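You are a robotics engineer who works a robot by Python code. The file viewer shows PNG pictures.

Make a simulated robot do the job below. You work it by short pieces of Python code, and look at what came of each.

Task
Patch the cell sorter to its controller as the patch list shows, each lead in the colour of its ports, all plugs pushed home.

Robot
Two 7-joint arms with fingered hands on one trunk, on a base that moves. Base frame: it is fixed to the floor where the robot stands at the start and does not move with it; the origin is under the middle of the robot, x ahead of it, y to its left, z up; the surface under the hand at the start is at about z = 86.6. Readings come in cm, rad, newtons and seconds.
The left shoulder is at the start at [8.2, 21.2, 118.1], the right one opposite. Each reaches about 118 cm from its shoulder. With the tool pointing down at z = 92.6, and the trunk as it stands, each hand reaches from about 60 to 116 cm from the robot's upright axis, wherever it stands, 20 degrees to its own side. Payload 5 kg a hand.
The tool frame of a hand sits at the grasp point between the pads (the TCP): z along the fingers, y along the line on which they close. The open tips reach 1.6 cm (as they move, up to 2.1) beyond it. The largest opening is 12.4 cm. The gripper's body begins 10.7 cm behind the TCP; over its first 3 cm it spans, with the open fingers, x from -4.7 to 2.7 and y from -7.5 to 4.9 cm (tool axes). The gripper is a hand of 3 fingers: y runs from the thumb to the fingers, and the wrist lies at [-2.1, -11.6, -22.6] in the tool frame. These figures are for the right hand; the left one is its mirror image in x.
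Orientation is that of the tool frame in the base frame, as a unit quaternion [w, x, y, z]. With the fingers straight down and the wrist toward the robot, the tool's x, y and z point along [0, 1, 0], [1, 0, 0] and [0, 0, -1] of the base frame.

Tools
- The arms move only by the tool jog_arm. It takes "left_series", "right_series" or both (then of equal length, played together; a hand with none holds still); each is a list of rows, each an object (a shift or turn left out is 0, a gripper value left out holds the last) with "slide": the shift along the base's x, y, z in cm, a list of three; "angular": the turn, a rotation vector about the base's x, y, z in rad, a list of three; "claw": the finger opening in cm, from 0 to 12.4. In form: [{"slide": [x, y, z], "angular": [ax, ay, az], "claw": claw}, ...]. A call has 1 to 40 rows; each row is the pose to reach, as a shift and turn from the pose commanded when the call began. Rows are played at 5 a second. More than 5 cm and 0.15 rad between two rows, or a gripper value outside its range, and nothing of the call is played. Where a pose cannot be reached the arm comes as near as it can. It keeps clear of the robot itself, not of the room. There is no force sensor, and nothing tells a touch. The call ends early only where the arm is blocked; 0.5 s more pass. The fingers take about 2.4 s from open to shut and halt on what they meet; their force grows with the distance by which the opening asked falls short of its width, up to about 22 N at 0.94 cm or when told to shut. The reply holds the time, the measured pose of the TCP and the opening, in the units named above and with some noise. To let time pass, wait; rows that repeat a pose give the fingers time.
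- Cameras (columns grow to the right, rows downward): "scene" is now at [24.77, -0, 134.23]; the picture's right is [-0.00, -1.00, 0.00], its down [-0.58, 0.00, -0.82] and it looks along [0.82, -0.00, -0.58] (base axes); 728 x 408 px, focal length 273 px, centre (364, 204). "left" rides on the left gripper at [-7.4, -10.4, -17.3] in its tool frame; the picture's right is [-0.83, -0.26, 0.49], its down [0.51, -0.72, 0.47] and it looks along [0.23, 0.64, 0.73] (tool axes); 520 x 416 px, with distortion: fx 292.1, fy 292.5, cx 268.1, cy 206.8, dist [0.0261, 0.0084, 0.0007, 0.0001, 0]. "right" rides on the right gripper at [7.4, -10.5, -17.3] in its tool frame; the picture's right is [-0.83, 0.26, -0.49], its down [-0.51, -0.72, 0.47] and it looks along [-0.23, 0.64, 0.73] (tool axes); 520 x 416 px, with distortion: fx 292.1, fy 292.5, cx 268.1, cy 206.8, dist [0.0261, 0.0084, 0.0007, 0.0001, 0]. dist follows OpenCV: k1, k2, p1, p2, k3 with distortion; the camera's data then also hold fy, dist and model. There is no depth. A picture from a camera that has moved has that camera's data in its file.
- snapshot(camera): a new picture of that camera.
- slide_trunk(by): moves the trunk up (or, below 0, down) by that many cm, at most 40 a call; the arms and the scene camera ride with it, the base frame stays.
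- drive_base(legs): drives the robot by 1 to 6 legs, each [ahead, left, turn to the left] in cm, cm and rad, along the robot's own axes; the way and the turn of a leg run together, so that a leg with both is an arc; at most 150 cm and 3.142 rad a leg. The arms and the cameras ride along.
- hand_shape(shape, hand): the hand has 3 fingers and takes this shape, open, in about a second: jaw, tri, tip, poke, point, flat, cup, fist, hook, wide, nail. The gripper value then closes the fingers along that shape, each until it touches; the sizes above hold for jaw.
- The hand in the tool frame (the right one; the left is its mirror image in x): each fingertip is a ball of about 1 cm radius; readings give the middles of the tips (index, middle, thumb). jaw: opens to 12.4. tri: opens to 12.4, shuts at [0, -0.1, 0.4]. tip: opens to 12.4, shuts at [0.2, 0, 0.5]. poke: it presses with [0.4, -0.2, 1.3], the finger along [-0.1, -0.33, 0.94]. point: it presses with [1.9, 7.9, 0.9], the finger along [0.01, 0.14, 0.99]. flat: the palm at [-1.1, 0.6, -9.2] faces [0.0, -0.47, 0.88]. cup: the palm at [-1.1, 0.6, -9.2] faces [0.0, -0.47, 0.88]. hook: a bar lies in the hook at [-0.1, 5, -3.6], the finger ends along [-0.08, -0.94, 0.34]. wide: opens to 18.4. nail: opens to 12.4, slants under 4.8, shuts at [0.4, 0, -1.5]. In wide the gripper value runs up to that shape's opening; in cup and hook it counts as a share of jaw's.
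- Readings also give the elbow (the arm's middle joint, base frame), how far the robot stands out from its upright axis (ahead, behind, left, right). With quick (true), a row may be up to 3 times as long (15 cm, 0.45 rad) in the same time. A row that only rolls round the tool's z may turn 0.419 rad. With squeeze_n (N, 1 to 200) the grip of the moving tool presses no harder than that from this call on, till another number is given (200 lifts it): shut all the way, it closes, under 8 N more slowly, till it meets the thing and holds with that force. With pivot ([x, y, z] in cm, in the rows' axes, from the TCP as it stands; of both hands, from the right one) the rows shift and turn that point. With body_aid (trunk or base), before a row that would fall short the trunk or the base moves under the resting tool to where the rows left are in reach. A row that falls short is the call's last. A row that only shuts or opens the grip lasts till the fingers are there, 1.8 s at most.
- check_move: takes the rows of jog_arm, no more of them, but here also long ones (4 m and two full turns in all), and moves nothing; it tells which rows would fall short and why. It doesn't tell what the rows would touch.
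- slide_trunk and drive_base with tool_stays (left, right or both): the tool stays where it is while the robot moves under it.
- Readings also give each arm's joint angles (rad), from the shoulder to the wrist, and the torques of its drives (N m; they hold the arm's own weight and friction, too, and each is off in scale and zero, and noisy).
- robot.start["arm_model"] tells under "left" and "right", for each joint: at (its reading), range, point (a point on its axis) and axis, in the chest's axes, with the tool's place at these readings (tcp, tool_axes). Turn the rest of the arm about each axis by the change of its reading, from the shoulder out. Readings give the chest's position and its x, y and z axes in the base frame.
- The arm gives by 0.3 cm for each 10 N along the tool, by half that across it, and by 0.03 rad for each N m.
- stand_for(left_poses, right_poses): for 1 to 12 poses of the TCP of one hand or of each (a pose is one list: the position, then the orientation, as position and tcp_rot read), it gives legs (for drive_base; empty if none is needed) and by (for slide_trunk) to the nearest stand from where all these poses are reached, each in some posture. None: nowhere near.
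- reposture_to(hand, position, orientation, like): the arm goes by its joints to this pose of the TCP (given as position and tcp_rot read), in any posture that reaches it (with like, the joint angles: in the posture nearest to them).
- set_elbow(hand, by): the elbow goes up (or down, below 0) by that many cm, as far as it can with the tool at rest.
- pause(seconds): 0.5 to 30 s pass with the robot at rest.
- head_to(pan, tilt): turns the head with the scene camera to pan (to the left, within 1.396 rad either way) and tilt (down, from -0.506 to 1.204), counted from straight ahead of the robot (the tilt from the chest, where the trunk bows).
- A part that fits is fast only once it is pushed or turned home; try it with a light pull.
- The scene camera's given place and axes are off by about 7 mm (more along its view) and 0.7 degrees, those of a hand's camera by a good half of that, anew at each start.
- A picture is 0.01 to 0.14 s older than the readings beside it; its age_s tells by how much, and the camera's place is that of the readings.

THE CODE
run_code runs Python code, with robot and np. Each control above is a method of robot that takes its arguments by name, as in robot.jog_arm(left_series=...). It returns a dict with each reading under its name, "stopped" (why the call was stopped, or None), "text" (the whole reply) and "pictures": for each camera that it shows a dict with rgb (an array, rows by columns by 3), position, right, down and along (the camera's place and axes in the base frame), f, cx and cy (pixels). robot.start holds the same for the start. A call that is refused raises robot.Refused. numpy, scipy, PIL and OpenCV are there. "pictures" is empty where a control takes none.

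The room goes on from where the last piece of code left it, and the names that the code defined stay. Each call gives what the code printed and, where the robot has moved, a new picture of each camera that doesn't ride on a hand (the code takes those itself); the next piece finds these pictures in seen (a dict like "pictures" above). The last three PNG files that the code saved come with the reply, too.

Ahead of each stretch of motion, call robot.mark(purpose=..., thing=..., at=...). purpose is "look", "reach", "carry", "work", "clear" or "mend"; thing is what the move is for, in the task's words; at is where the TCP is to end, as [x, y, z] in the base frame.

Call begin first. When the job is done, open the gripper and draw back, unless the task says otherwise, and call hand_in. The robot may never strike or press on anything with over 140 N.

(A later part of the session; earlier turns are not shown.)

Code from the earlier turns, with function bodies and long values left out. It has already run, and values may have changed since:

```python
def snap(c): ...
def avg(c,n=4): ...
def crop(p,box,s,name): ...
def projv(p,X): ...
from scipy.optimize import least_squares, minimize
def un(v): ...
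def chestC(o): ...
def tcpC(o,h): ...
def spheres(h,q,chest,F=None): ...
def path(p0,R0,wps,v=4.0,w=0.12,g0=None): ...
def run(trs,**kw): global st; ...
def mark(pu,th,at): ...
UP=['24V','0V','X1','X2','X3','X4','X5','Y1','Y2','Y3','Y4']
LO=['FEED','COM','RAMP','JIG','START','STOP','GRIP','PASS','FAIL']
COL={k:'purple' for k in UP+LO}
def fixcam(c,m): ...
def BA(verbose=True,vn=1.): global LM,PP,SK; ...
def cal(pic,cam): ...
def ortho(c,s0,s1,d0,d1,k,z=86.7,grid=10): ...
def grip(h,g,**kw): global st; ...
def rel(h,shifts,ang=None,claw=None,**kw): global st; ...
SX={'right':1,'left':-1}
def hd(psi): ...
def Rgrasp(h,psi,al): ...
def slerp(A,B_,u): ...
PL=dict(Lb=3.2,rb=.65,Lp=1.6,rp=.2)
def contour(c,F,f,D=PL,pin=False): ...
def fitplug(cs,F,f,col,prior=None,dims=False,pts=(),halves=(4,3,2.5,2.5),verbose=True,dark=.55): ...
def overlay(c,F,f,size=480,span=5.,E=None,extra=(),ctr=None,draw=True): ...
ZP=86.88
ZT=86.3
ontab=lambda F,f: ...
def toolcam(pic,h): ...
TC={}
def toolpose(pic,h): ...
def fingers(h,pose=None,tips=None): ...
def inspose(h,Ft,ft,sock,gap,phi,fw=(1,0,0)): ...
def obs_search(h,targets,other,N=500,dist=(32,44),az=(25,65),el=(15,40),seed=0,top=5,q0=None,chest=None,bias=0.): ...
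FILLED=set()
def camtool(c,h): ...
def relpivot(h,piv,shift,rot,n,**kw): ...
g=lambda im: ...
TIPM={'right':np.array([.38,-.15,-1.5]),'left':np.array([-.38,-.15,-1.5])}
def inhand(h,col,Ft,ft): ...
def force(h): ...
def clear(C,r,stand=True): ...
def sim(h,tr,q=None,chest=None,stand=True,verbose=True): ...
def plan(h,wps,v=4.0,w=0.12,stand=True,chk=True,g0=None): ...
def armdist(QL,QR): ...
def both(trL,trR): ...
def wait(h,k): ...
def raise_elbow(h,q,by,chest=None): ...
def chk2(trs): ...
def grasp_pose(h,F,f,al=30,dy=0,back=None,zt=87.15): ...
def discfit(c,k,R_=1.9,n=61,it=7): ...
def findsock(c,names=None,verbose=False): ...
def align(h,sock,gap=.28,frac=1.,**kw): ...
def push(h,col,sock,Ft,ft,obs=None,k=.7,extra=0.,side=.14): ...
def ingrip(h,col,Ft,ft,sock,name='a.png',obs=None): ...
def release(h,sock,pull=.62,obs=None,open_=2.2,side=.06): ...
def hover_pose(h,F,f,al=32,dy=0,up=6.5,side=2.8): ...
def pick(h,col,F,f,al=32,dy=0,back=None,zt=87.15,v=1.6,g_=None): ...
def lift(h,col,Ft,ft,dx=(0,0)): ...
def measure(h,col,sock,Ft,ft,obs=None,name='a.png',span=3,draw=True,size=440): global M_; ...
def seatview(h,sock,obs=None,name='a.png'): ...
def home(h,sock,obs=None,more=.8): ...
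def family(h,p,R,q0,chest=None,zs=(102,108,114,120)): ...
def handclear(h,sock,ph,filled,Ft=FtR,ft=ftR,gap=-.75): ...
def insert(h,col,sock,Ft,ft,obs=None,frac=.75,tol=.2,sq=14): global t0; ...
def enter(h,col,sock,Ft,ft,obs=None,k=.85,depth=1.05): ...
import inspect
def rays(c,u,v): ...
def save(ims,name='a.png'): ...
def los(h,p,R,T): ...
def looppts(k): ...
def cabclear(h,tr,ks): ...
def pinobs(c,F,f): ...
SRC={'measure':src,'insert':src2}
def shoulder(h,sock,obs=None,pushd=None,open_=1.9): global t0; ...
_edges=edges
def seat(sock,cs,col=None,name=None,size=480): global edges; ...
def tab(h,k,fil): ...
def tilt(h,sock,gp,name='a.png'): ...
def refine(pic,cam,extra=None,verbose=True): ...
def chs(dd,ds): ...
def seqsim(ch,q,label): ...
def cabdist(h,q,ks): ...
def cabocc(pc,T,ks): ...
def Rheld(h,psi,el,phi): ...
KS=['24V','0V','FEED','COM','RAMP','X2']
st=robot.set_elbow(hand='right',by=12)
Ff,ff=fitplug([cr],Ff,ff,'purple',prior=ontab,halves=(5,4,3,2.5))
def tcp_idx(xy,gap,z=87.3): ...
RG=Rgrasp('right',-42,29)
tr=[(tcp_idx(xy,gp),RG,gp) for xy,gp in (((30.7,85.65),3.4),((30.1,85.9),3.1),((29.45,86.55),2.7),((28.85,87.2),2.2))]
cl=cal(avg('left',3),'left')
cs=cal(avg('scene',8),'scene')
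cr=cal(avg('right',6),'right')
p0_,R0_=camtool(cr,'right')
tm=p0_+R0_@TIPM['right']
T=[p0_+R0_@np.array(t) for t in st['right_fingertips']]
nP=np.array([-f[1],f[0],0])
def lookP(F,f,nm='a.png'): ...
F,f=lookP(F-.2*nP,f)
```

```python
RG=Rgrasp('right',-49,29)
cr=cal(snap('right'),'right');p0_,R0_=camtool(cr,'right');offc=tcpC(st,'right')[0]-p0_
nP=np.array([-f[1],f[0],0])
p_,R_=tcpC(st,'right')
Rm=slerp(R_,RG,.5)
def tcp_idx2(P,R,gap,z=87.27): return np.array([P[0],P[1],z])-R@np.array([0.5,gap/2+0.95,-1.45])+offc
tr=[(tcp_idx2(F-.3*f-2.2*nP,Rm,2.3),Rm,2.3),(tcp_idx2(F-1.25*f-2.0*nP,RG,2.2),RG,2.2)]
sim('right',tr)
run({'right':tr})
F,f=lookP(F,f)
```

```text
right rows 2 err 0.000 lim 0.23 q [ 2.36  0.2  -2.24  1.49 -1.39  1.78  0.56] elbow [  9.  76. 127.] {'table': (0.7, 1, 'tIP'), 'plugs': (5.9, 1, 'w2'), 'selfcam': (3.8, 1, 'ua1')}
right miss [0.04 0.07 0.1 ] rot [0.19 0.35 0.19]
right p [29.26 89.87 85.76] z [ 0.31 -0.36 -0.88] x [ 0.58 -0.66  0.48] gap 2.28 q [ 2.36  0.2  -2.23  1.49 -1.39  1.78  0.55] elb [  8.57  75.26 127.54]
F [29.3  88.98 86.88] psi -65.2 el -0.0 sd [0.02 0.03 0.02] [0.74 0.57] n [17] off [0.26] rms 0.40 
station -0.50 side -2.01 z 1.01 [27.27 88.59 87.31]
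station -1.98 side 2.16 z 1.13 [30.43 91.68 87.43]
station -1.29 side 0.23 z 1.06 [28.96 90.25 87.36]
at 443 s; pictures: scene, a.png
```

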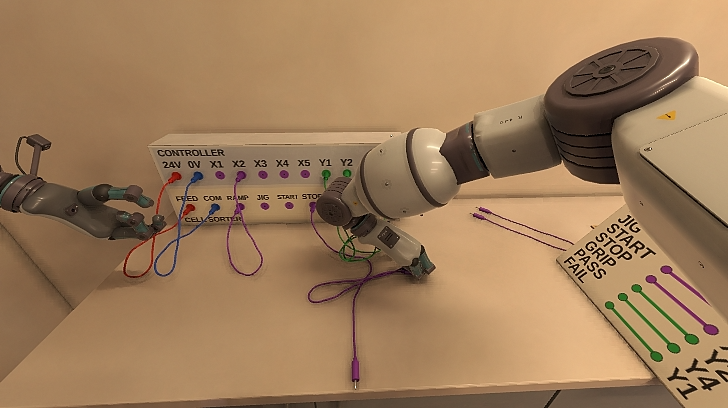

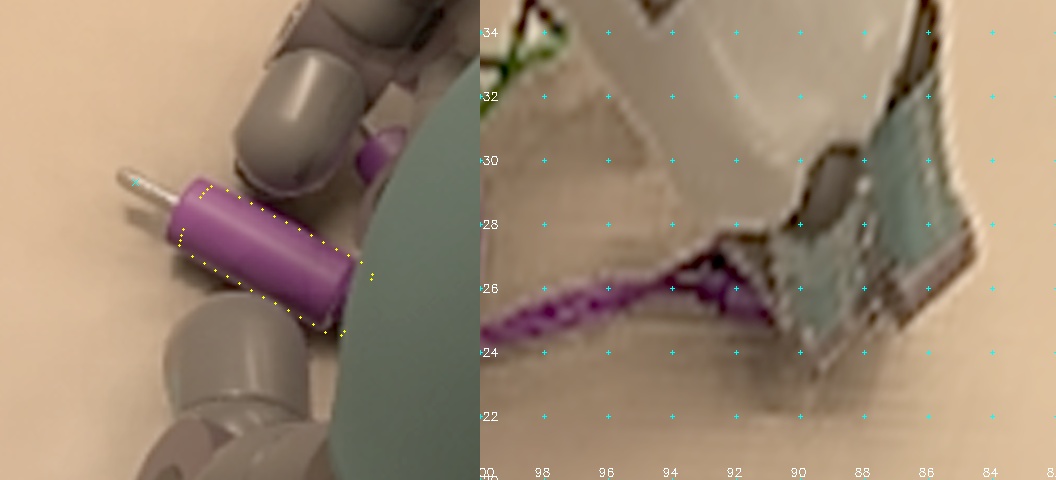

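```python
F=F+.25*f
grip('right',0,squeeze_n=7)
F,f=lookP(F,un(f+hd(-50)))
```

```text
gap 0.76 [[0.61, 1.18, -1.57], [-1.26, -0.5, -6.34], [0.24, -1.5, -1.66]] None
F [29.42 88.76 86.88] psi -58.0 el 0.0 sd [2.35 2.75 0.02] [42.35  0.57] n [1] off [0.] rms 0.00 
station -1.02 side -0.78 z 1.29 [28.22 89.22 87.59]
station -1.81 side 1.81 z 1.19 [29.99 91.26 87.49]
station -1.40 side 0.51 z 1.12 [29.11 90.22 87.42]
at 445 s; pictures: scene, a.png
```

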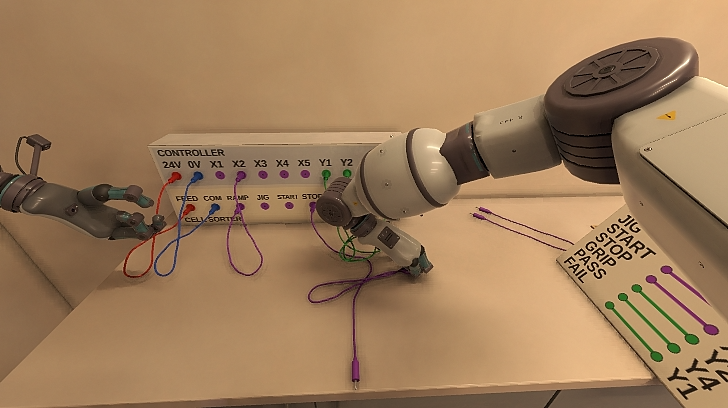

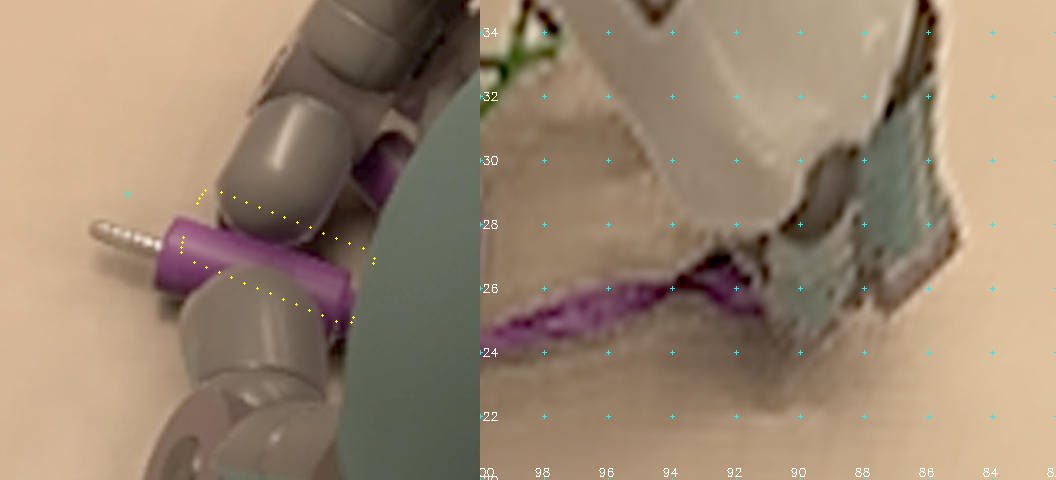

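```python
c=cal(avg('right',3),'right');pose=camtool(c,'right');c['occ']=fingers('right',pose)
F,f=fitplug([c],F+.35*f+.55*nP,hd(-51),'purple',prior=ontab,halves=(6,5,4,3,2.5));Ft,ft=(F-pose[0])@pose[1],f@pose[1];print(Ft,ft,(Ft-TIPM['right'])@ft)
i1=overlay(c,F,f,E=fitplug.E[0],span=3.5)
mark('carry','purple plug to JIG',inspose('right',Ft,ft,SK['JIG'],1.0,48)[0])
Ft,ft,i2=lift('right','purple',Ft,ft,dx=(-1,0))
save([g(i1),g(i2)],'a.png')
p_,R_=tcpC(st,'right')
Ru=Rheld('right',15,35,60)
trR=plan('right',[(np.array([24.,92,101]),slerp(R_,Ru,.2)),(np.array([21.,101,120]),slerp(R_,Ru,.65)),(np.array([17.,112,143]),Ru)],v=3.5)
cabclear('right',trR,['Y1','Y2','Y4'])
```

```text
F [30.13 88.99 86.88] psi -53.5 el -0.1 sd [0.01 0.02 0.02] [0.56 0.56] n [24] off [0.19] rms 0.45 
[ 1.52 -0.11 -0.26] [0.87 0.08 0.48] 1.5948833382761767
moved [-0.92 -0.11  4.08] asked [-1  0  4] rot [ 0.01 -0.14 -0.07] gap 0.53  
in hand [ 1.42 -0.18 -0.25] [0.81 0.09 0.58] back 1.56 n 22 gap 0.53
right rows 18 err 0.000 lim 0.14 q [ 2.83  0.74 -1.57  2.21 -1.92  0.98  0.26] elbow [-10.  53. 143.] {'selfcam': (3.5, 2, 'ua1')}
  check: every row is in reach
cables right (np.float64(1.1), 0, 'tIP', array([32.  , 94.37, 92.5 ]))
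at 447 s; pictures: scene, a.png
```

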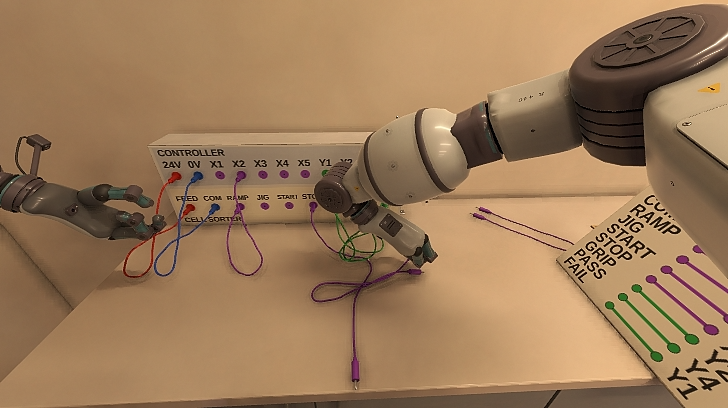

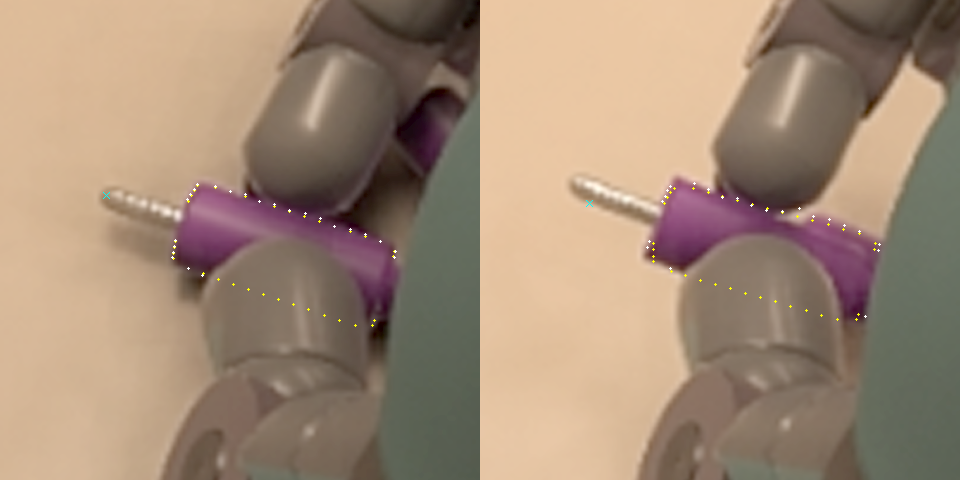

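```python
def inhand2(h,col,Ft,ft):
    c=toolcam(avg(h,4),h);c['occ']=fingers(h);T=np.array(st[h+'_fingertips']);mid=(T[0]+T[2])/2;best=None
    bk=(Ft-TIPM[h])@ft
    for al in (0,10,20,30,40):
        f0=un(np.array([SX[h]*np.cos(np.radians(al)),ft[1],np.sin(np.radians(al))]));P0=Ft-bk*ft;F0=P0+bk*f0
        pr=lambda F,f:np.r_[((F-bk*f)[1]-P0[1])/.08,(f[1]-ft[1])/.08]
        F,f=fitplug([c],F0,f0,col,prior=pr,halves=(5,4,3,2.5),verbose=False)
        po=pinobs(c,F,f)
        F,f=fitplug([c],F,f,col,prior=lambda F,f:np.r_[pr(F,f),[(projv(c,F+f*u)-q)@nr/.25 for u,q,nr in po]],halves=(2.5,2.5),verbose=False)
        E=fitplug.E[0];uv=projv(c,contour(c,F,f)[0]);r=np.array([(uv[i]-q)@N for i,q,N in E]);sc=np.sqrt(np.mean((r-r.mean())**2))
        print(al,F,f,'alpha %.0f n %d pin %d rms %.2f'%(np.degrees(np.arcsin(f[2])),len(E),len(po),sc))
        if best is None or len(E)-10*sc>best[0]:best=(len(E)-10*sc,F,f,E)
    return best[1],best[2],overlay(c,best[1],best[2],E=best[3],span=3.5)
Ft2,ft2,i3=inhand2('right','purple',Ft,ft)
cl=cal(avg('left',6),'left');cs=cal(avg('scene',6),'scene');pose=toolpose(snap('right'),'right')
Fw,fw=pose[0]+pose[1]@Ft2,pose[1]@ft2;print(Fw,fw)
save([g(i3),g(overlay(cl,Fw,fw,span=6))],'a.png');crop(cs,(390,235,450,285),15,'b.png')
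```

```text
0 [ 1.61 -0.36 -0.69] [0.8  0.14 0.58] alpha 35 n 22 pin 6 rms 0.66
10 [ 1.8  -0.41 -0.72] [ 0.94 -0.04  0.33] alpha 19 n 18 pin 7 rms 0.67
20 [ 1.78 -0.38 -0.68] [ 0.94 -0.04  0.33] alpha 19 n 18 pin 7 rms 0.66
30 [ 1.62 -0.39 -0.72] [0.81 0.13 0.58] alpha 35 n 22 pin 6 rms 0.64
40 [ 1.58 -0.28 -0.53] [0.83 0.12 0.55] alpha 33 n 23 pin 6 rms 0.66
[29.28 89.18 90.92] [ 0.56 -0.82 -0.08]
at 447 s; pictures: a.png, b.png
```

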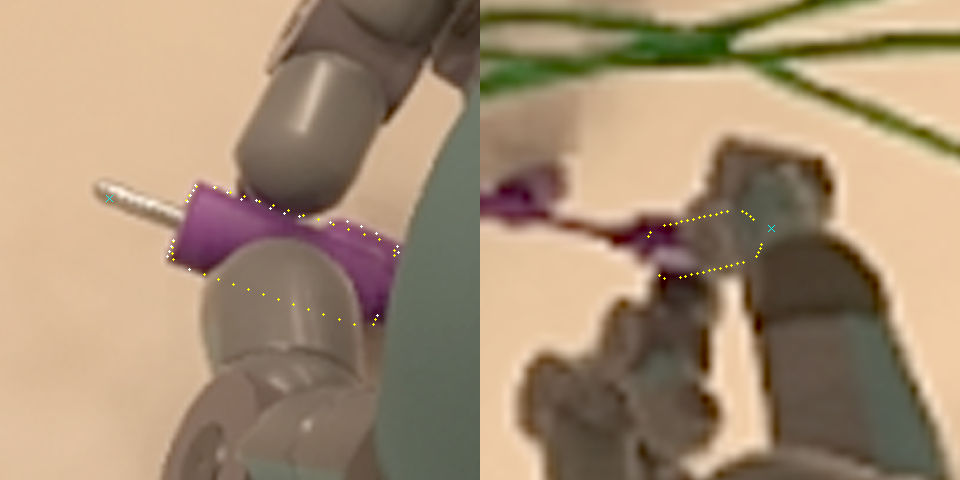

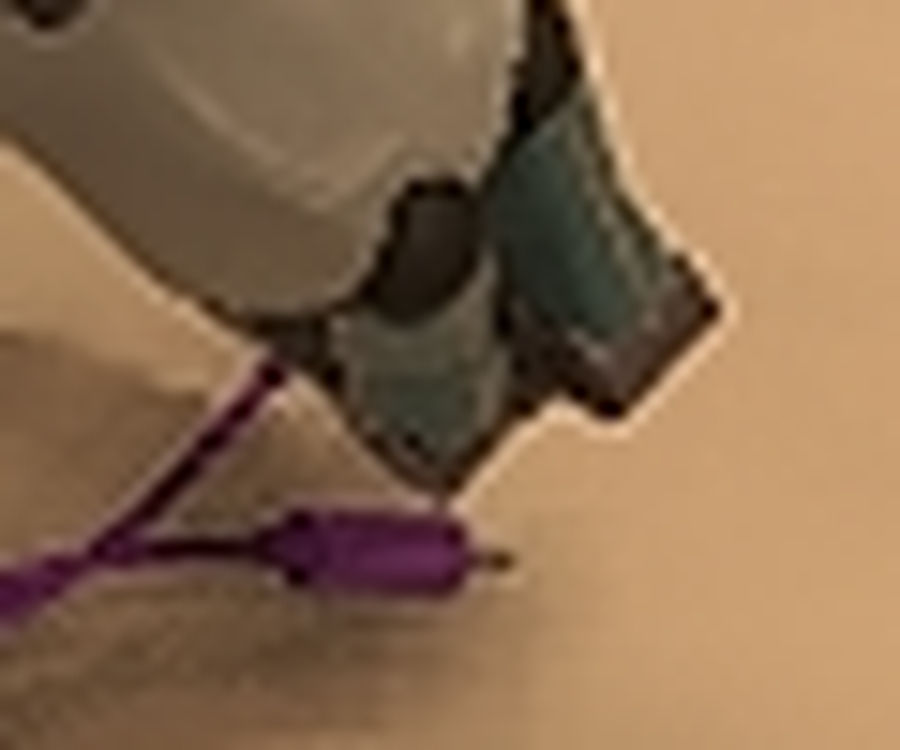

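```python
Ft,ft=np.array([1.79,-.40,-.70]),un(np.array([.94,-.04,.33]))
p_,R_=tcpC(st,'right')
Ru=Rheld('right',15,30,80)
trR=plan('right',[(np.array([24.,92,102]),slerp(R_,Ru,.3)),(np.array([21.,101,120]),slerp(R_,Ru,.8)),(np.array([17.,116,143]),Ru)],v=3.5)
Q=sim('right',trR,verbose=False)[0]
for ph in (62,70,78): print(handclear('right','X1',ph,FILLED,Ft,ft,-.8))
pi_,Ri=inspose('right',Ft,ft,SK['X1'],-.9,70)
tr3=path(*trR[-1][:2],[(np.array([18.,132,122]),slerp(Ru,Ri,.5)),(np.array([27.,141,110]),Ri),(pi_,Ri)],4,.12,g0=0)
Q3=sim('right',tr3,q=Q[-1])[0]
```

```text
right rows 22 err 0.000 lim 0.21 q [ 2.68  0.71 -1.46  1.97 -1.25  0.82 -0.3 ] elbow [ -7.  54. 139.] {'selfcam': (3.7, 0, 'ua1')}
  check: every row is in reach
62: 0.4 iPIP / cable 0.9 mMCP
70: 1.1 iPIP / cable 0.5 mMCP
78: 1.6 iMCP / cable 0.3 mMCP
right rows 17 err 0.000 lim 0.28 q [ 2.23 -0.12 -1.74  0.92 -1.28  0.92 -0.32] elbow [  9.  91. 123.] {'panel': (1.1, 16, 'tIP'), 'plugs': (0.7, 15, 'iPIP')}
at 447 s; pictures: scene
```

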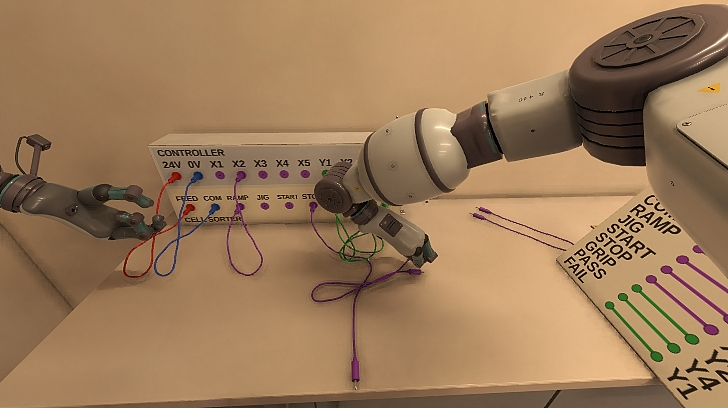

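```python
oth=[spheres('right',Q3[-1],chestC(st))]
out=obs_search('left',[SK['X1']-[.6,0,0]],oth,N=3000,az=(35,74),el=(5,38),dist=(30,46),top=0,q0=[1.35,1.21,-.68,1.12,2.37,-1.58,1.33])
good=[o for o in out if cabdist('left',o[3],KS)>3.5 and o[4]['vis']>1 and o[4]['ad']>7 and cabocc(o[1]+o[2]@TC['left'][0],SK['X1']-[.6,0,0],KS)>2]
for o in good[:8]: print('%.2f'%o[0],o[1],o[3],{k:(float(v) if k!='uv' else v) for k,v in o[4].items()},'%.1f %.1f'%(cabdist('left',o[3],KS),cabocc(o[1]+o[2]@TC['left'][0],SK['X1']-[.6,0,0],KS)))
```

```text
2.41 [ 31.55 144.34 108.79] [ 1.51  1.22 -0.73  1.44  2.28 -1.45  1.94] {'az': 64.0, 'el': 30.0, 'D': 30.0, 'cl': 9.9, 'm': 0.56, 'sc': 12.0, 'ad': 9.1, 'vis': 2.5, 'ang': 0.3, 'uv': [[413.0, 158.0]]} 6.4 3.2
2.42 [ 33.86 146.09 106.76] [ 1.54  1.2  -0.76  1.4   2.17 -1.43  1.97] {'az': 68.0, 'el': 29.0, 'D': 30.0, 'cl': 7.8, 'm': 0.57, 'sc': 12.1, 'ad': 8.0, 'vis': 2.6, 'ang': 0.36, 'uv': [[399.0, 209.0]]} 4.0 3.0
2.47 [ 28.29 152.63 106.49] [ 1.36  1.34 -0.67  1.39  2.33 -1.41  1.56] {'az': 63.0, 'el': 23.0, 'D': 38.0, 'cl': 12.4, 'm': 0.53, 'sc': 12.0, 'ad': 16.2, 'vis': 2.8, 'ang': 0.14, 'uv': [[422.0, 184.0]]} 8.1 2.5
2.51 [ 28.28 146.21 104.4 ] [ 1.35  1.38 -0.69  1.64  2.12 -1.18  1.62] {'az': 50.0, 'el': 31.0, 'D': 33.0, 'cl': 11.4, 'm': 0.74, 'sc': 12.2, 'ad': 12.4, 'vis': 2.2, 'ang': 0.36, 'uv': [[426.0, 159.0]]} 6.0 3.5
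2.54 [ 29.57 142.88 106.97] [ 1.34  1.36 -0.7   1.64  2.35 -1.14  1.97] {'az': 54.0, 'el': 25.0, 'D': 31.0, 'cl': 11.9, 'm': 0.52, 'sc': 12.3, 'ad': 9.8, 'vis': 2.6, 'ang': 0.36, 'uv': [[429.0, 166.0]]} 7.1 2.9
2.55 [ 29.75 144.89 105.35] [ 1.2   1.42 -0.65  1.68  2.35 -0.93  1.61] {'az': 50.0, 'el': 24.0, 'D': 33.0, 'cl': 10.6, 'm': 0.51, 'sc': 12.1, 'ad': 10.7, 'vis': 2.6, 'ang': 0.31, 'uv': [[386.0, 167.0]]} 5.0 2.9
2.55 [ 29.13 141.89 106.12] [ 1.36  1.38 -0.71  1.74  2.13 -1.07  1.92] {'az': 47.0, 'el': 31.0, 'D': 31.0, 'cl': 11.5, 'm': 0.73, 'sc': 12.3, 'ad': 9.4, 'vis': 2.1, 'ang': 0.33, 'uv': [[416.0, 152.0]]} 6.8 3.7
2.56 [ 34.47 146.91 107.94] [ 1.62  1.15 -0.79  1.3   2.16 -1.58  1.99] {'az': 73.0, 'el': 31.0, 'D': 31.0, 'cl': 7.3, 'm': 0.43, 'sc': 11.8, 'ad': 7.9, 'vis': 2.7, 'ang': 0.4, 'uv': [[398.0, 209.0]]} 4.4 3.1
at 447 s; pictures: none, as the robot has not moved
```

```python
obL=good[2][1:3]
trL=plan('left',[obL],v=2,chk=False)
print(armdist(np.array([good[2][3]]),Q3))
mark('carry','purple plug to X1',pi_)
run({'left':trL,'right':trR},squeeze_n=13)
cs=cal(avg('scene',1),'scene')
Ft,ft,i3=inhand2('right','purple',Ft,ft)
save([g(i3)],'a.png');save([cs['rgb']],'b.png')
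```

```text
left rows 7 err 0.000 lim 0.41 q [ 1.1   1.14 -0.15  1.39  2.06 -1.6   1.7 ] elbow [-21. 169. 103.] {}
(13.3, 11, 'tIP', 'tIP')
left miss [ 0.23 -0.02  0.04] rot [-0.26  0.16 -0.24]
right miss [ 0.24 -0.08 -0.06] rot [ 0.17 -0.13 -0.26]
left p [ 28.53 152.62 106.53] z [ 0.1  -0.99  0.05] x [-0.97 -0.11 -0.22] gap 2.38 q [ 1.12  1.13 -0.15  1.38  2.06 -1.61  1.7 ] elb [-20.1  168.81 102.49]
right p [ 17.24 115.92 142.94] z [0.13 0.99 0.01] x [ 0.86 -0.12  0.49] gap 0.39 q [ 2.65  0.71 -1.43  1.98 -1.27  0.84 -0.29] elb [ -5.96  54.35 138.21]
0 [ 1.77 -0.39 -0.55] [ 0.96 -0.03  0.28] alpha 16 n 21 pin 3 rms 0.24
10 [ 1.77 -0.39 -0.55] [ 0.96 -0.03  0.28] alpha 16 n 21 pin 3 rms 0.24
20 [ 1.77 -0.4  -0.55] [ 0.96 -0.03  0.28] alpha 16 n 21 pin 3 rms 0.24
30 [ 1.77 -0.4  -0.55] [ 0.96 -0.03  0.28] alpha 16 n 21 pin 3 rms 0.24
40 [ 1.77 -0.4  -0.55] [ 0.96 -0.03  0.28] alpha 16 n 21 pin 3 rms 0.24
at 452 s; pictures: scene, a.png, b.png
```

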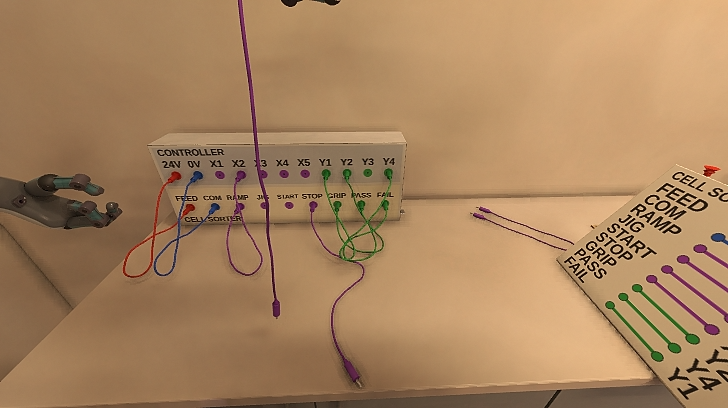

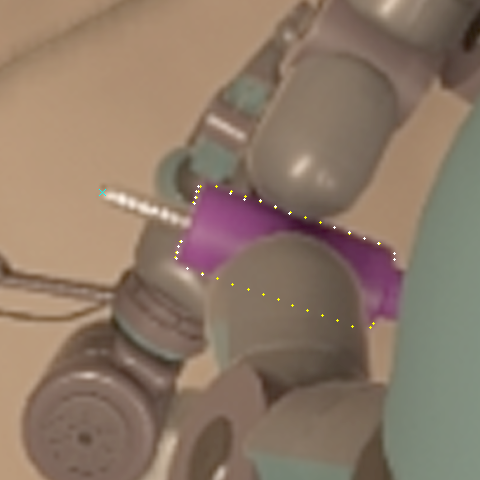

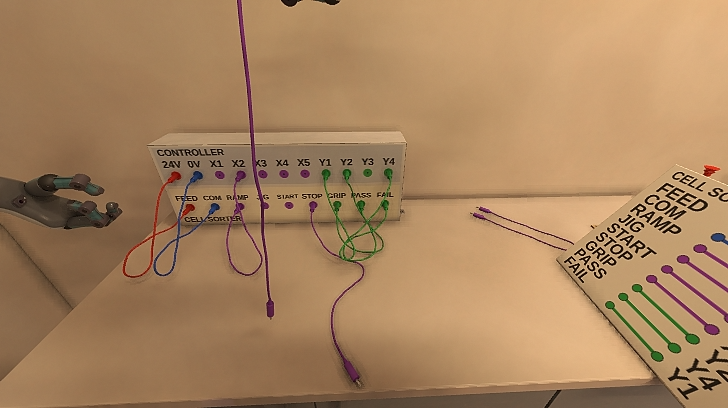

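```python
pi_,Ri=inspose('right',Ft,ft,SK['X1'],1.0,72)
p2,R2=inspose('right',Ft,ft,SK['X1'],-.9,72)
p_,R_=tcpC(st,'right')
w0=(np.array([16.5,118,139.3]),Ru)
wps=[(np.array([16.5,124,131]),slerp(Ru,Ri,.15)),(np.array([18.,135,120]),slerp(Ru,Ri,.5)),(np.array([25.,141.5,111]),slerp(Ru,Ri,.85)),(pi_-[8,-2,-3],Ri),(pi_-[2.5,-.5,-.3],Ri),(pi_,Ri)]
trR=path(p_,R_,[w0],1.6,.12,g0=0)+path(*w0,wps,3.2,.12,g0=0)
Q,em,w=sim('right',trR);Q_,em_,w_=sim('right',[(p2,R2,0)],q=Q[-1])
ad=armdist(np.array([st['left_joint angles']]),Q);print(ad);cabclear('right',trR,['0V','X2'])
if em<1e-3 and ad[0]>5 and w_['panel'][0]>.5:
    run({'right':trR})
    Ft,ft,i3=inhand2('right','purple',Ft,ft)
    Ft,ft=measure('right','purple','X1',Ft,ft)
    save([g(M_['cs'][0]['rgb']),g(M_['cs'][1]['rgb'])],'b.png')
```

```text
right rows 22 err 0.000 lim 0.32 q [ 2.2  -0.06 -1.69  1.01 -1.3   0.91 -0.33] elbow [ 10.  89. 122.] {'panel': (2.9, 21, 'tIP'), 'plugs': (1.4, 21, 'iPIP')}
right rows 1 err 0.000 lim 0.31 q [ 2.19 -0.1  -1.67  0.92 -1.28  0.94 -0.4 ] elbow [ 10.  90. 121.] {'panel': (1.0, 0, 'tIP'), 'plugs': (1.2, 0, 'iPIP')}
(12.1, 16, 'tIP', 'tIP')
cables right (np.float64(-0.2), 19, 'iPIP', array([ 38.  , 134.29, 100.  ]))
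right miss [-0.26  0.13 -0.08] rot [-0.18  0.25  0.06]
right p [ 43.57 140.98 101.83] z [ 0.28  0.91 -0.31] x [ 0.96 -0.27  0.06] gap 0.38 q [ 2.17 -0.06 -1.63  1.01 -1.37  0.95 -0.32] elb [  9.75  88.64 120.52]
0 [ 1.77 -0.34 -0.48] [0.95 0.01 0.3 ] alpha 18 n 16 pin 5 rms 0.41
10 [ 1.77 -0.34 -0.49] [0.95 0.01 0.3 ] alpha 18 n 16 pin 5 rms 0.41
20 [ 1.77 -0.33 -0.5 ] [0.95 0.01 0.3 ] alpha 18 n 16 pin 5 rms 0.41
30 [ 1.77 -0.34 -0.48] [0.95 0.01 0.3 ] alpha 18 n 16 pin 5 rms 0.42
40 [ 1.78 -0.33 -0.5 ] [0.95 0.01 0.3 ] alpha 17 n 16 pin 6 rms 0.39
socks [0, 0] n [17, 28] pin [6, 0] TIP [-1.27  0.23 -0.17] (body only [-1.28  0.32 -0.12] ) dir [-1.53 -0.24] in tool [ 1.68 -0.25 -0.36] [ 0.97 -0.02  0.26] gap 0.38
at 459 s; pictures: scene, a.png, b.png
```

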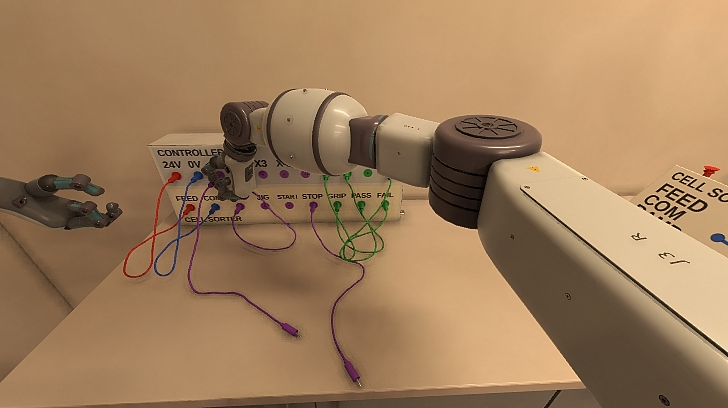

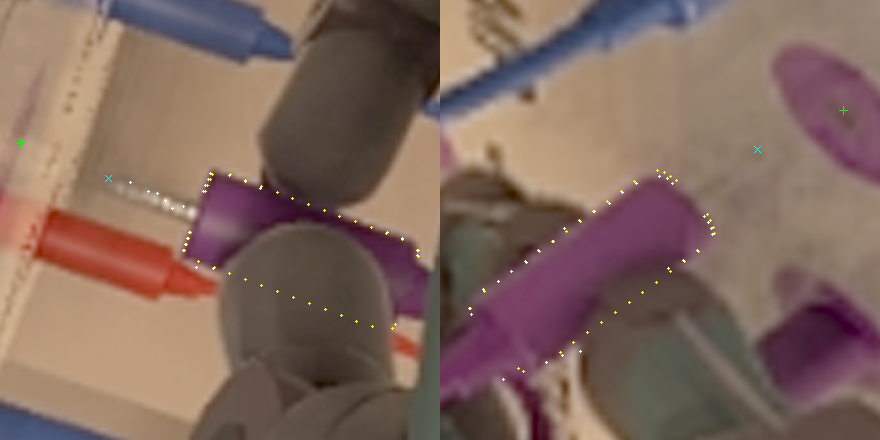

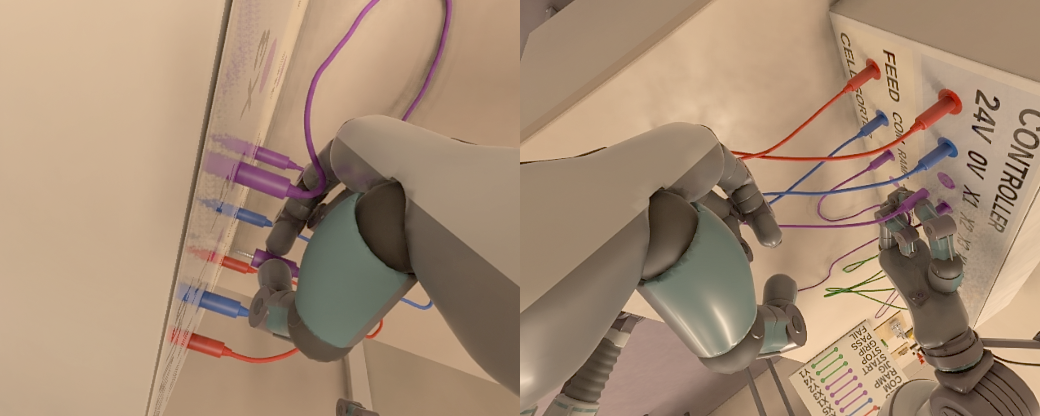

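```python
pl=avg('left',8);pr=avg('right',8)
cl=cal(pl,'left');cr=cal(pr,'right')
findsock(cl,verbose=True);findsock(cr,verbose=True)
ims=[]
for c,k in ((cl,'X1'),(cl,'0V'),(cl,'24V')):
    ims.append(g(overlay(c,SK[k],np.array([1.,0,0]),span=2.2,extra=[SK[k]],ctr=SK[k]-[.8,0,0],size=400,draw=k!='X1')))
save(ims,'a.png');ims=[]
for c,k in ((cr,'X1'),(cr,'X2'),(cr,'0V')):
    ims.append(g(overlay(c,SK[k],np.array([1.,0,0]),span=2.5,extra=[SK[k]],ctr=SK[k]-[1.2,0,0],size=400,draw=k!='X1')))
save(ims,'b.png')
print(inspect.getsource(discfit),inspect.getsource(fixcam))
```

```text
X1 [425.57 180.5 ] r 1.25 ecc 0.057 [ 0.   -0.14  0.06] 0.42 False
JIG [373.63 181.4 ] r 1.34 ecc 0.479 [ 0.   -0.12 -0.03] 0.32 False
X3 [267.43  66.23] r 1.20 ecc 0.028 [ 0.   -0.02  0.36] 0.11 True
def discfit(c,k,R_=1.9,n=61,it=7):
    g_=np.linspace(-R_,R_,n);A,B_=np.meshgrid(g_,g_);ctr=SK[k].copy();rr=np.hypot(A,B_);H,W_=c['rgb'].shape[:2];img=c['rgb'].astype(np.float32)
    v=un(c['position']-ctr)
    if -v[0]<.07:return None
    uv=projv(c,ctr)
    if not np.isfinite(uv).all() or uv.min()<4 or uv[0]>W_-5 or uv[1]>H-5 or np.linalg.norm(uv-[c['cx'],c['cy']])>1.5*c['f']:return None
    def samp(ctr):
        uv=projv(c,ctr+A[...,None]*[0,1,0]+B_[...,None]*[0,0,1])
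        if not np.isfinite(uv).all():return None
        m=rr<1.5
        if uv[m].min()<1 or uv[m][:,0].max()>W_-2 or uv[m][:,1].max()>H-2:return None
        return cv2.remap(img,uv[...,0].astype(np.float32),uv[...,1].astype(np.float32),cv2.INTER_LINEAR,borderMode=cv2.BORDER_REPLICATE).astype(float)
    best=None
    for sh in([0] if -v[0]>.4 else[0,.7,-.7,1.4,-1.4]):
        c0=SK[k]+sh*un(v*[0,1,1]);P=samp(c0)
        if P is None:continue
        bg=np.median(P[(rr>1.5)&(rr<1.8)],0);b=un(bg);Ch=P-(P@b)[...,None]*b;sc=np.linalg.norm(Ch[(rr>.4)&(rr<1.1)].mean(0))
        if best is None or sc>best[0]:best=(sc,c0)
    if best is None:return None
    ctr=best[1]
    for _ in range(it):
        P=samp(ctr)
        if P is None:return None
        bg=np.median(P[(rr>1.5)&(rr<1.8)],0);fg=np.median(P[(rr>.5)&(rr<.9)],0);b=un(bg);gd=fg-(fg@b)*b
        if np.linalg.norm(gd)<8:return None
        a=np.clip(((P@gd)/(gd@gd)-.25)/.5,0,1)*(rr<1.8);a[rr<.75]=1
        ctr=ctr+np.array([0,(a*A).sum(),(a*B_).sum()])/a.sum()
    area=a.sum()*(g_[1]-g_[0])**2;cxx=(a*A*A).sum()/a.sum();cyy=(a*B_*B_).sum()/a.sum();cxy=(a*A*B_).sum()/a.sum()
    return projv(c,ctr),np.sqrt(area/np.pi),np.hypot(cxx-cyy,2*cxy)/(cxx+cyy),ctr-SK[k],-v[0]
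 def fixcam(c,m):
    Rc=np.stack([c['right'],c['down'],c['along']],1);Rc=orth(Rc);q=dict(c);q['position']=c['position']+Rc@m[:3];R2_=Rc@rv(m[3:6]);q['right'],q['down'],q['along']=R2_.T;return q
at 459 s; pictures: a.png, b.png
```

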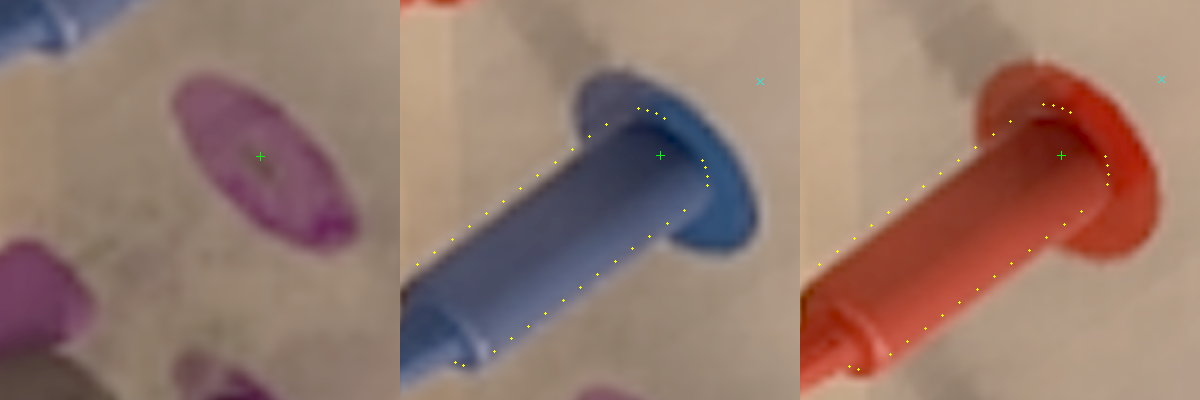

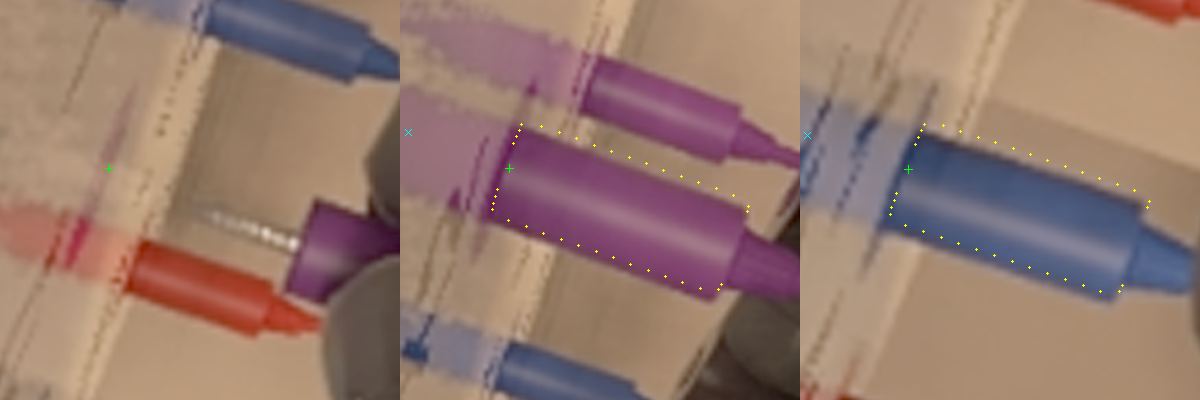

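```python
SRC['refine']='''def refine(pic,cam,extra=None,verbose=True):
    c=cal(pic,cam);ob={}
    for k in UP+LO:
        if k in FILLED:continue
        r_=discfit(c,k)
        if not r_:continue
        kk=max(1,.9/r_[4]) if r_[4]<.4 else 1
        if not(abs(r_[1]-1.205)<.05*kk and r_[2]<.06*kk):continue
        v=SK[k]-c['position'];D=np.linalg.norm(v)
        if v[0]/D<.13 or np.linalg.norm(projv(c,SK[k])-r_[0])*(v@c['along'])/c['f']>(.4 if cam!='scene' else 1):continue
        ob[k]=r_[0]
    ob.update(extra or {})
    X=np.array([SK[k] for k in ob]).reshape(-1,3);U=np.array(list(ob.values())).reshape(-1,2);V=X-c['position'];D=np.linalg.norm(V,axis=1)
    sg=(np.maximum(.12,.012*c['f']/D)*np.maximum(1,.35/(V[:,0]/D))**2)[:,None]
    m=np.zeros(6);ex=np.array([1.,0,0]);H,W_=c['rgb'].shape[:2];used={}
    for hf in(.3,.2):
        cc=fixcam(c,m);Pe=[];Qe=[];Ne=[];Se=[];used={}
        for k in (FILLED-set(NOREF) if cam!='scene' else []):
            v=SK[k]-cc['position'];z=v@cc['along']
            if z<8 or z>42:continue
            uv=projv(cc,np.array([SK[k],SK[k]-[3,0,0]]))
            if not np.isfinite(uv).all() or uv.min()<12 or uv[:,0].max()>W_-12 or uv[:,1].max()>H-12:continue
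            px=cc['f']/z;Pt,In,kd=contour(cc,SK[k],ex)
            E=[e for e in _edges(cc,SK[k],ex,COL[k],PL,max(1.8,hf*px)) if kd[e[0]]==0 and 1<=e[0]%12<=7]
            n1=sum(e[0]<12 for e in E)
            if min(n1,len(E)-n1)<3:continue
            used[k]=len(E)
            for i,q,N in E:Pe.append(Pt[i]);Qe.append(q);Ne.append(N);Se.append(max(.5,.06*px))
        Pe,Qe,Ne,Se=np.array(Pe).reshape(-1,3),np.array(Qe).reshape(-1,2),np.array(Ne).reshape(-1,2),np.array(Se)
        def fr(m):
            cc=fixcam(c,m);r=[m/np.array([.12]*3+[.003]*3)]
            if len(X):r.append(((projv(cc,X)-U)/sg).ravel())
            if len(Pe):r.append(((projv(cc,Pe)-Qe)*Ne).sum(1)/Se)
            return np.concatenate(r)
        m=least_squares(fr,m,loss='soft_l1',f_scale=1.5).x
    c2_=fixcam(c,m)
    if verbose:print(cam,list(ob),used,'shift',c2_['position']-c['position'],m[3:]*57.3)
    c2_['ob']=dict(ob,**{k:None for k in used});return c2_
'''
NOREF=[]
exec(SRC['refine'])
cl=refine(pl,'left');cr=refine(pr,'right')
ims=[]
for c,k in ((cl,'X1'),(cl,'0V'),(cr,'X2'),(cr,'0V')):
    ims.append(g(overlay(c,SK[k],np.array([1.,0,0]),span=2.4,extra=[SK[k]],ctr=SK[k]-[1,0,0],size=320,draw=k!='X1')))
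save(ims,'b.png')
Ft,ft=measure('right','purple','X1',Ft,ft)
```

```text
left ['X1'] {'0V': 12, 'FEED': 14, '24V': 12, 'COM': 14} shift [ 0.04 -0.02 -0.06] [ 0.07 -0.03 -0.07]
right [] {'X2': 14, '0V': 14, 'FEED': 14, '24V': 14, 'COM': 14, 'RAMP': 14} shift [ 0.   -0.04 -0.1 ] [0.04 0.02 0.01]
socks [6, 5] n [18, 29] pin [6, 0] TIP [-1.26  0.22 -0.3 ] (body only [-1.26  0.29 -0.26] ) dir [-1.12 -0.34] in tool [ 1.68 -0.24 -0.32] [ 0.96 -0.02  0.26] gap 0.38
at 459 s; pictures: b.png, a.png
```

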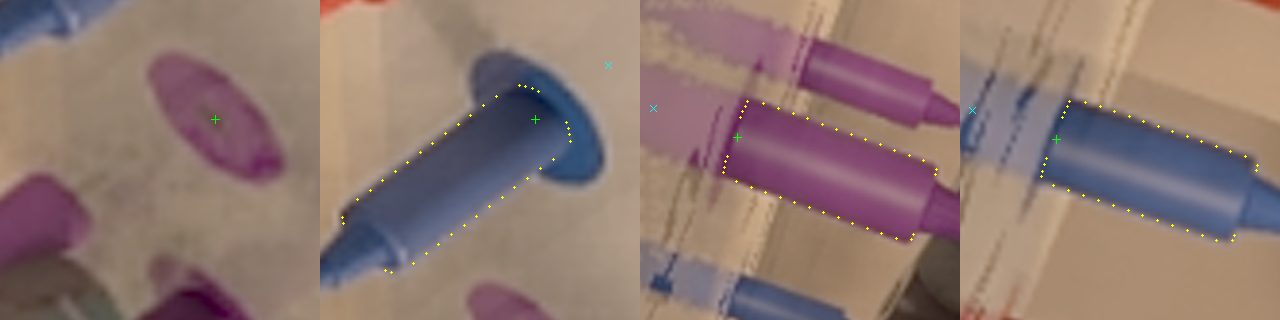

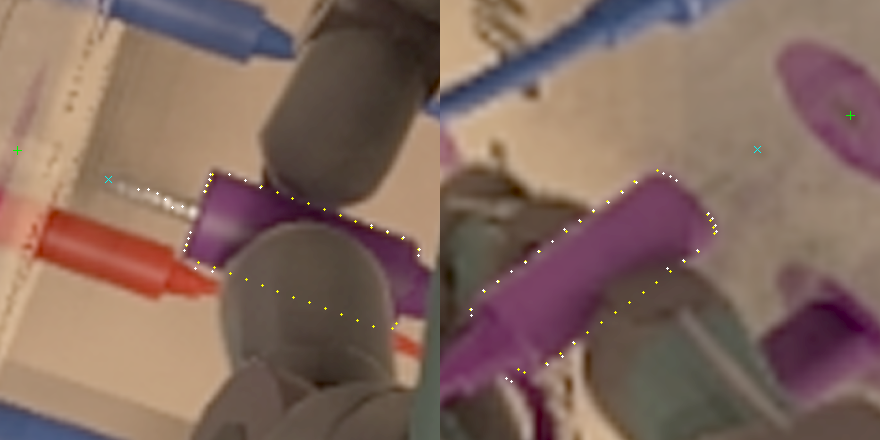

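```python
mark('work','purple plug into X1',tcpC(st,'right')[0]+[2.,0,0])
align('right','X1',gap=.38,frac=.6,squeeze_n=16)
Ft,ft=measure('right','purple','X1',Ft,ft,span=2.4);t0=np.array(st['right_joint torques'])
save([g(M_['cs'][0]['rgb']),g(M_['cs'][1]['rgb'])],'b.png')
```

```text
moved [ 0.98 -0.35  0.31] asked [ 0.87 -0.26  0.29] rot [ 0.15 -0.35  0.22] gap 0.35  
socks [6, 5] n [14, 27] pin [2, 3] TIP [-0.29 -0.07  0.28] (body only [-0.29 -0.06  0.29] ) dir [-0.63  4.15] in tool [ 1.69 -0.29 -0.38] [ 0.97 -0.09  0.24] gap 0.35
at 460 s; pictures: scene, a.png, b.png
```

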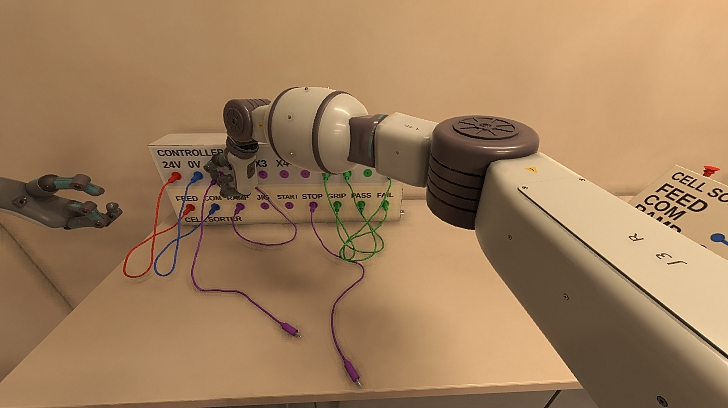

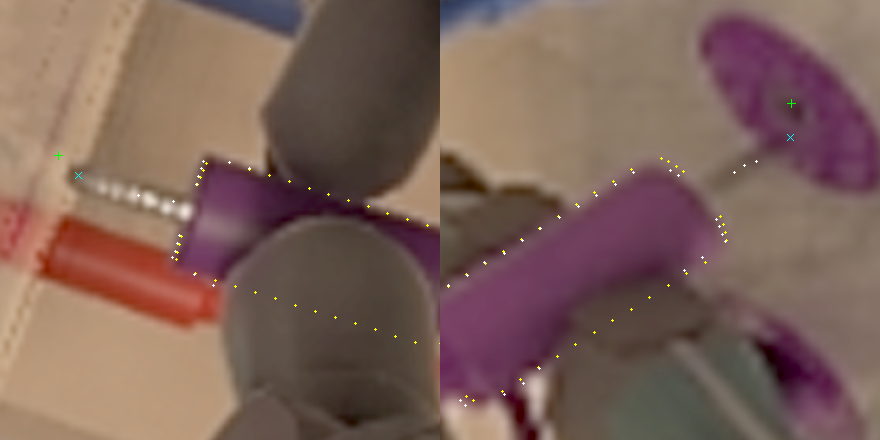

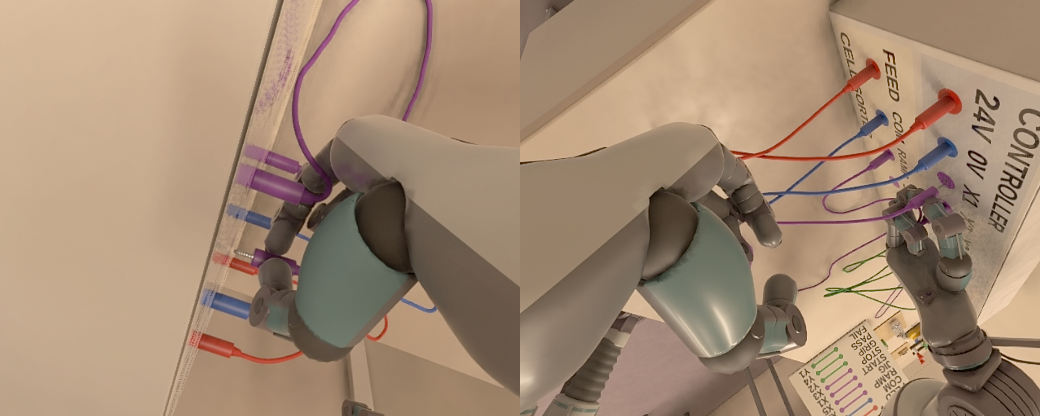

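```python
rot=np.cross(M_['fw'],[1,0,0])*.6;sh=(SK['X1']-M_['tip'])*[0,.9,.9]
relpivot('right',M_['tip'],sh,rot,2)
Ft,ft=measure('right','purple','X1',Ft,ft,span=2.4);t0=np.array(st['right_joint torques'])
if np.linalg.norm((M_['tip']-SK['X1'])[1:])<.2 and min(M_['n'])>=8:
    Ft,ft,ok=enter('right','purple','X1',Ft,ft);print(ok)
    save([g(snap('right')['rgb']),g(snap('left')['rgb'])],'c.png')
```

```text
moved [-0.09  0.1  -0.18] asked [-0.03  0.04 -0.13] rot [-0.24  2.35  0.46] gap 0.35  
socks [6, 5] n [14, 27] pin [5, 3] TIP [-0.3   0.05 -0.  ] (body only [-0.3   0.09  0.03] ) dir [-0.29  1.95] in tool [ 1.68 -0.29 -0.38] [ 0.97 -0.09  0.24] gap 0.35
moved [ 1.15 -0.16  0.13] asked [ 1.35 -0.04  0.  ] rot [-0.03  0.09  0.05] gap 0.34  
force [ 3.51  0.43 -1.14] j7 0.11
face [-0.73 -0.03  0.01] dir [0.55 2.08] back 1.36 n [2, 23] gap 0.34
True
at 462 s; pictures: scene, a.png, b.png, c.png
```

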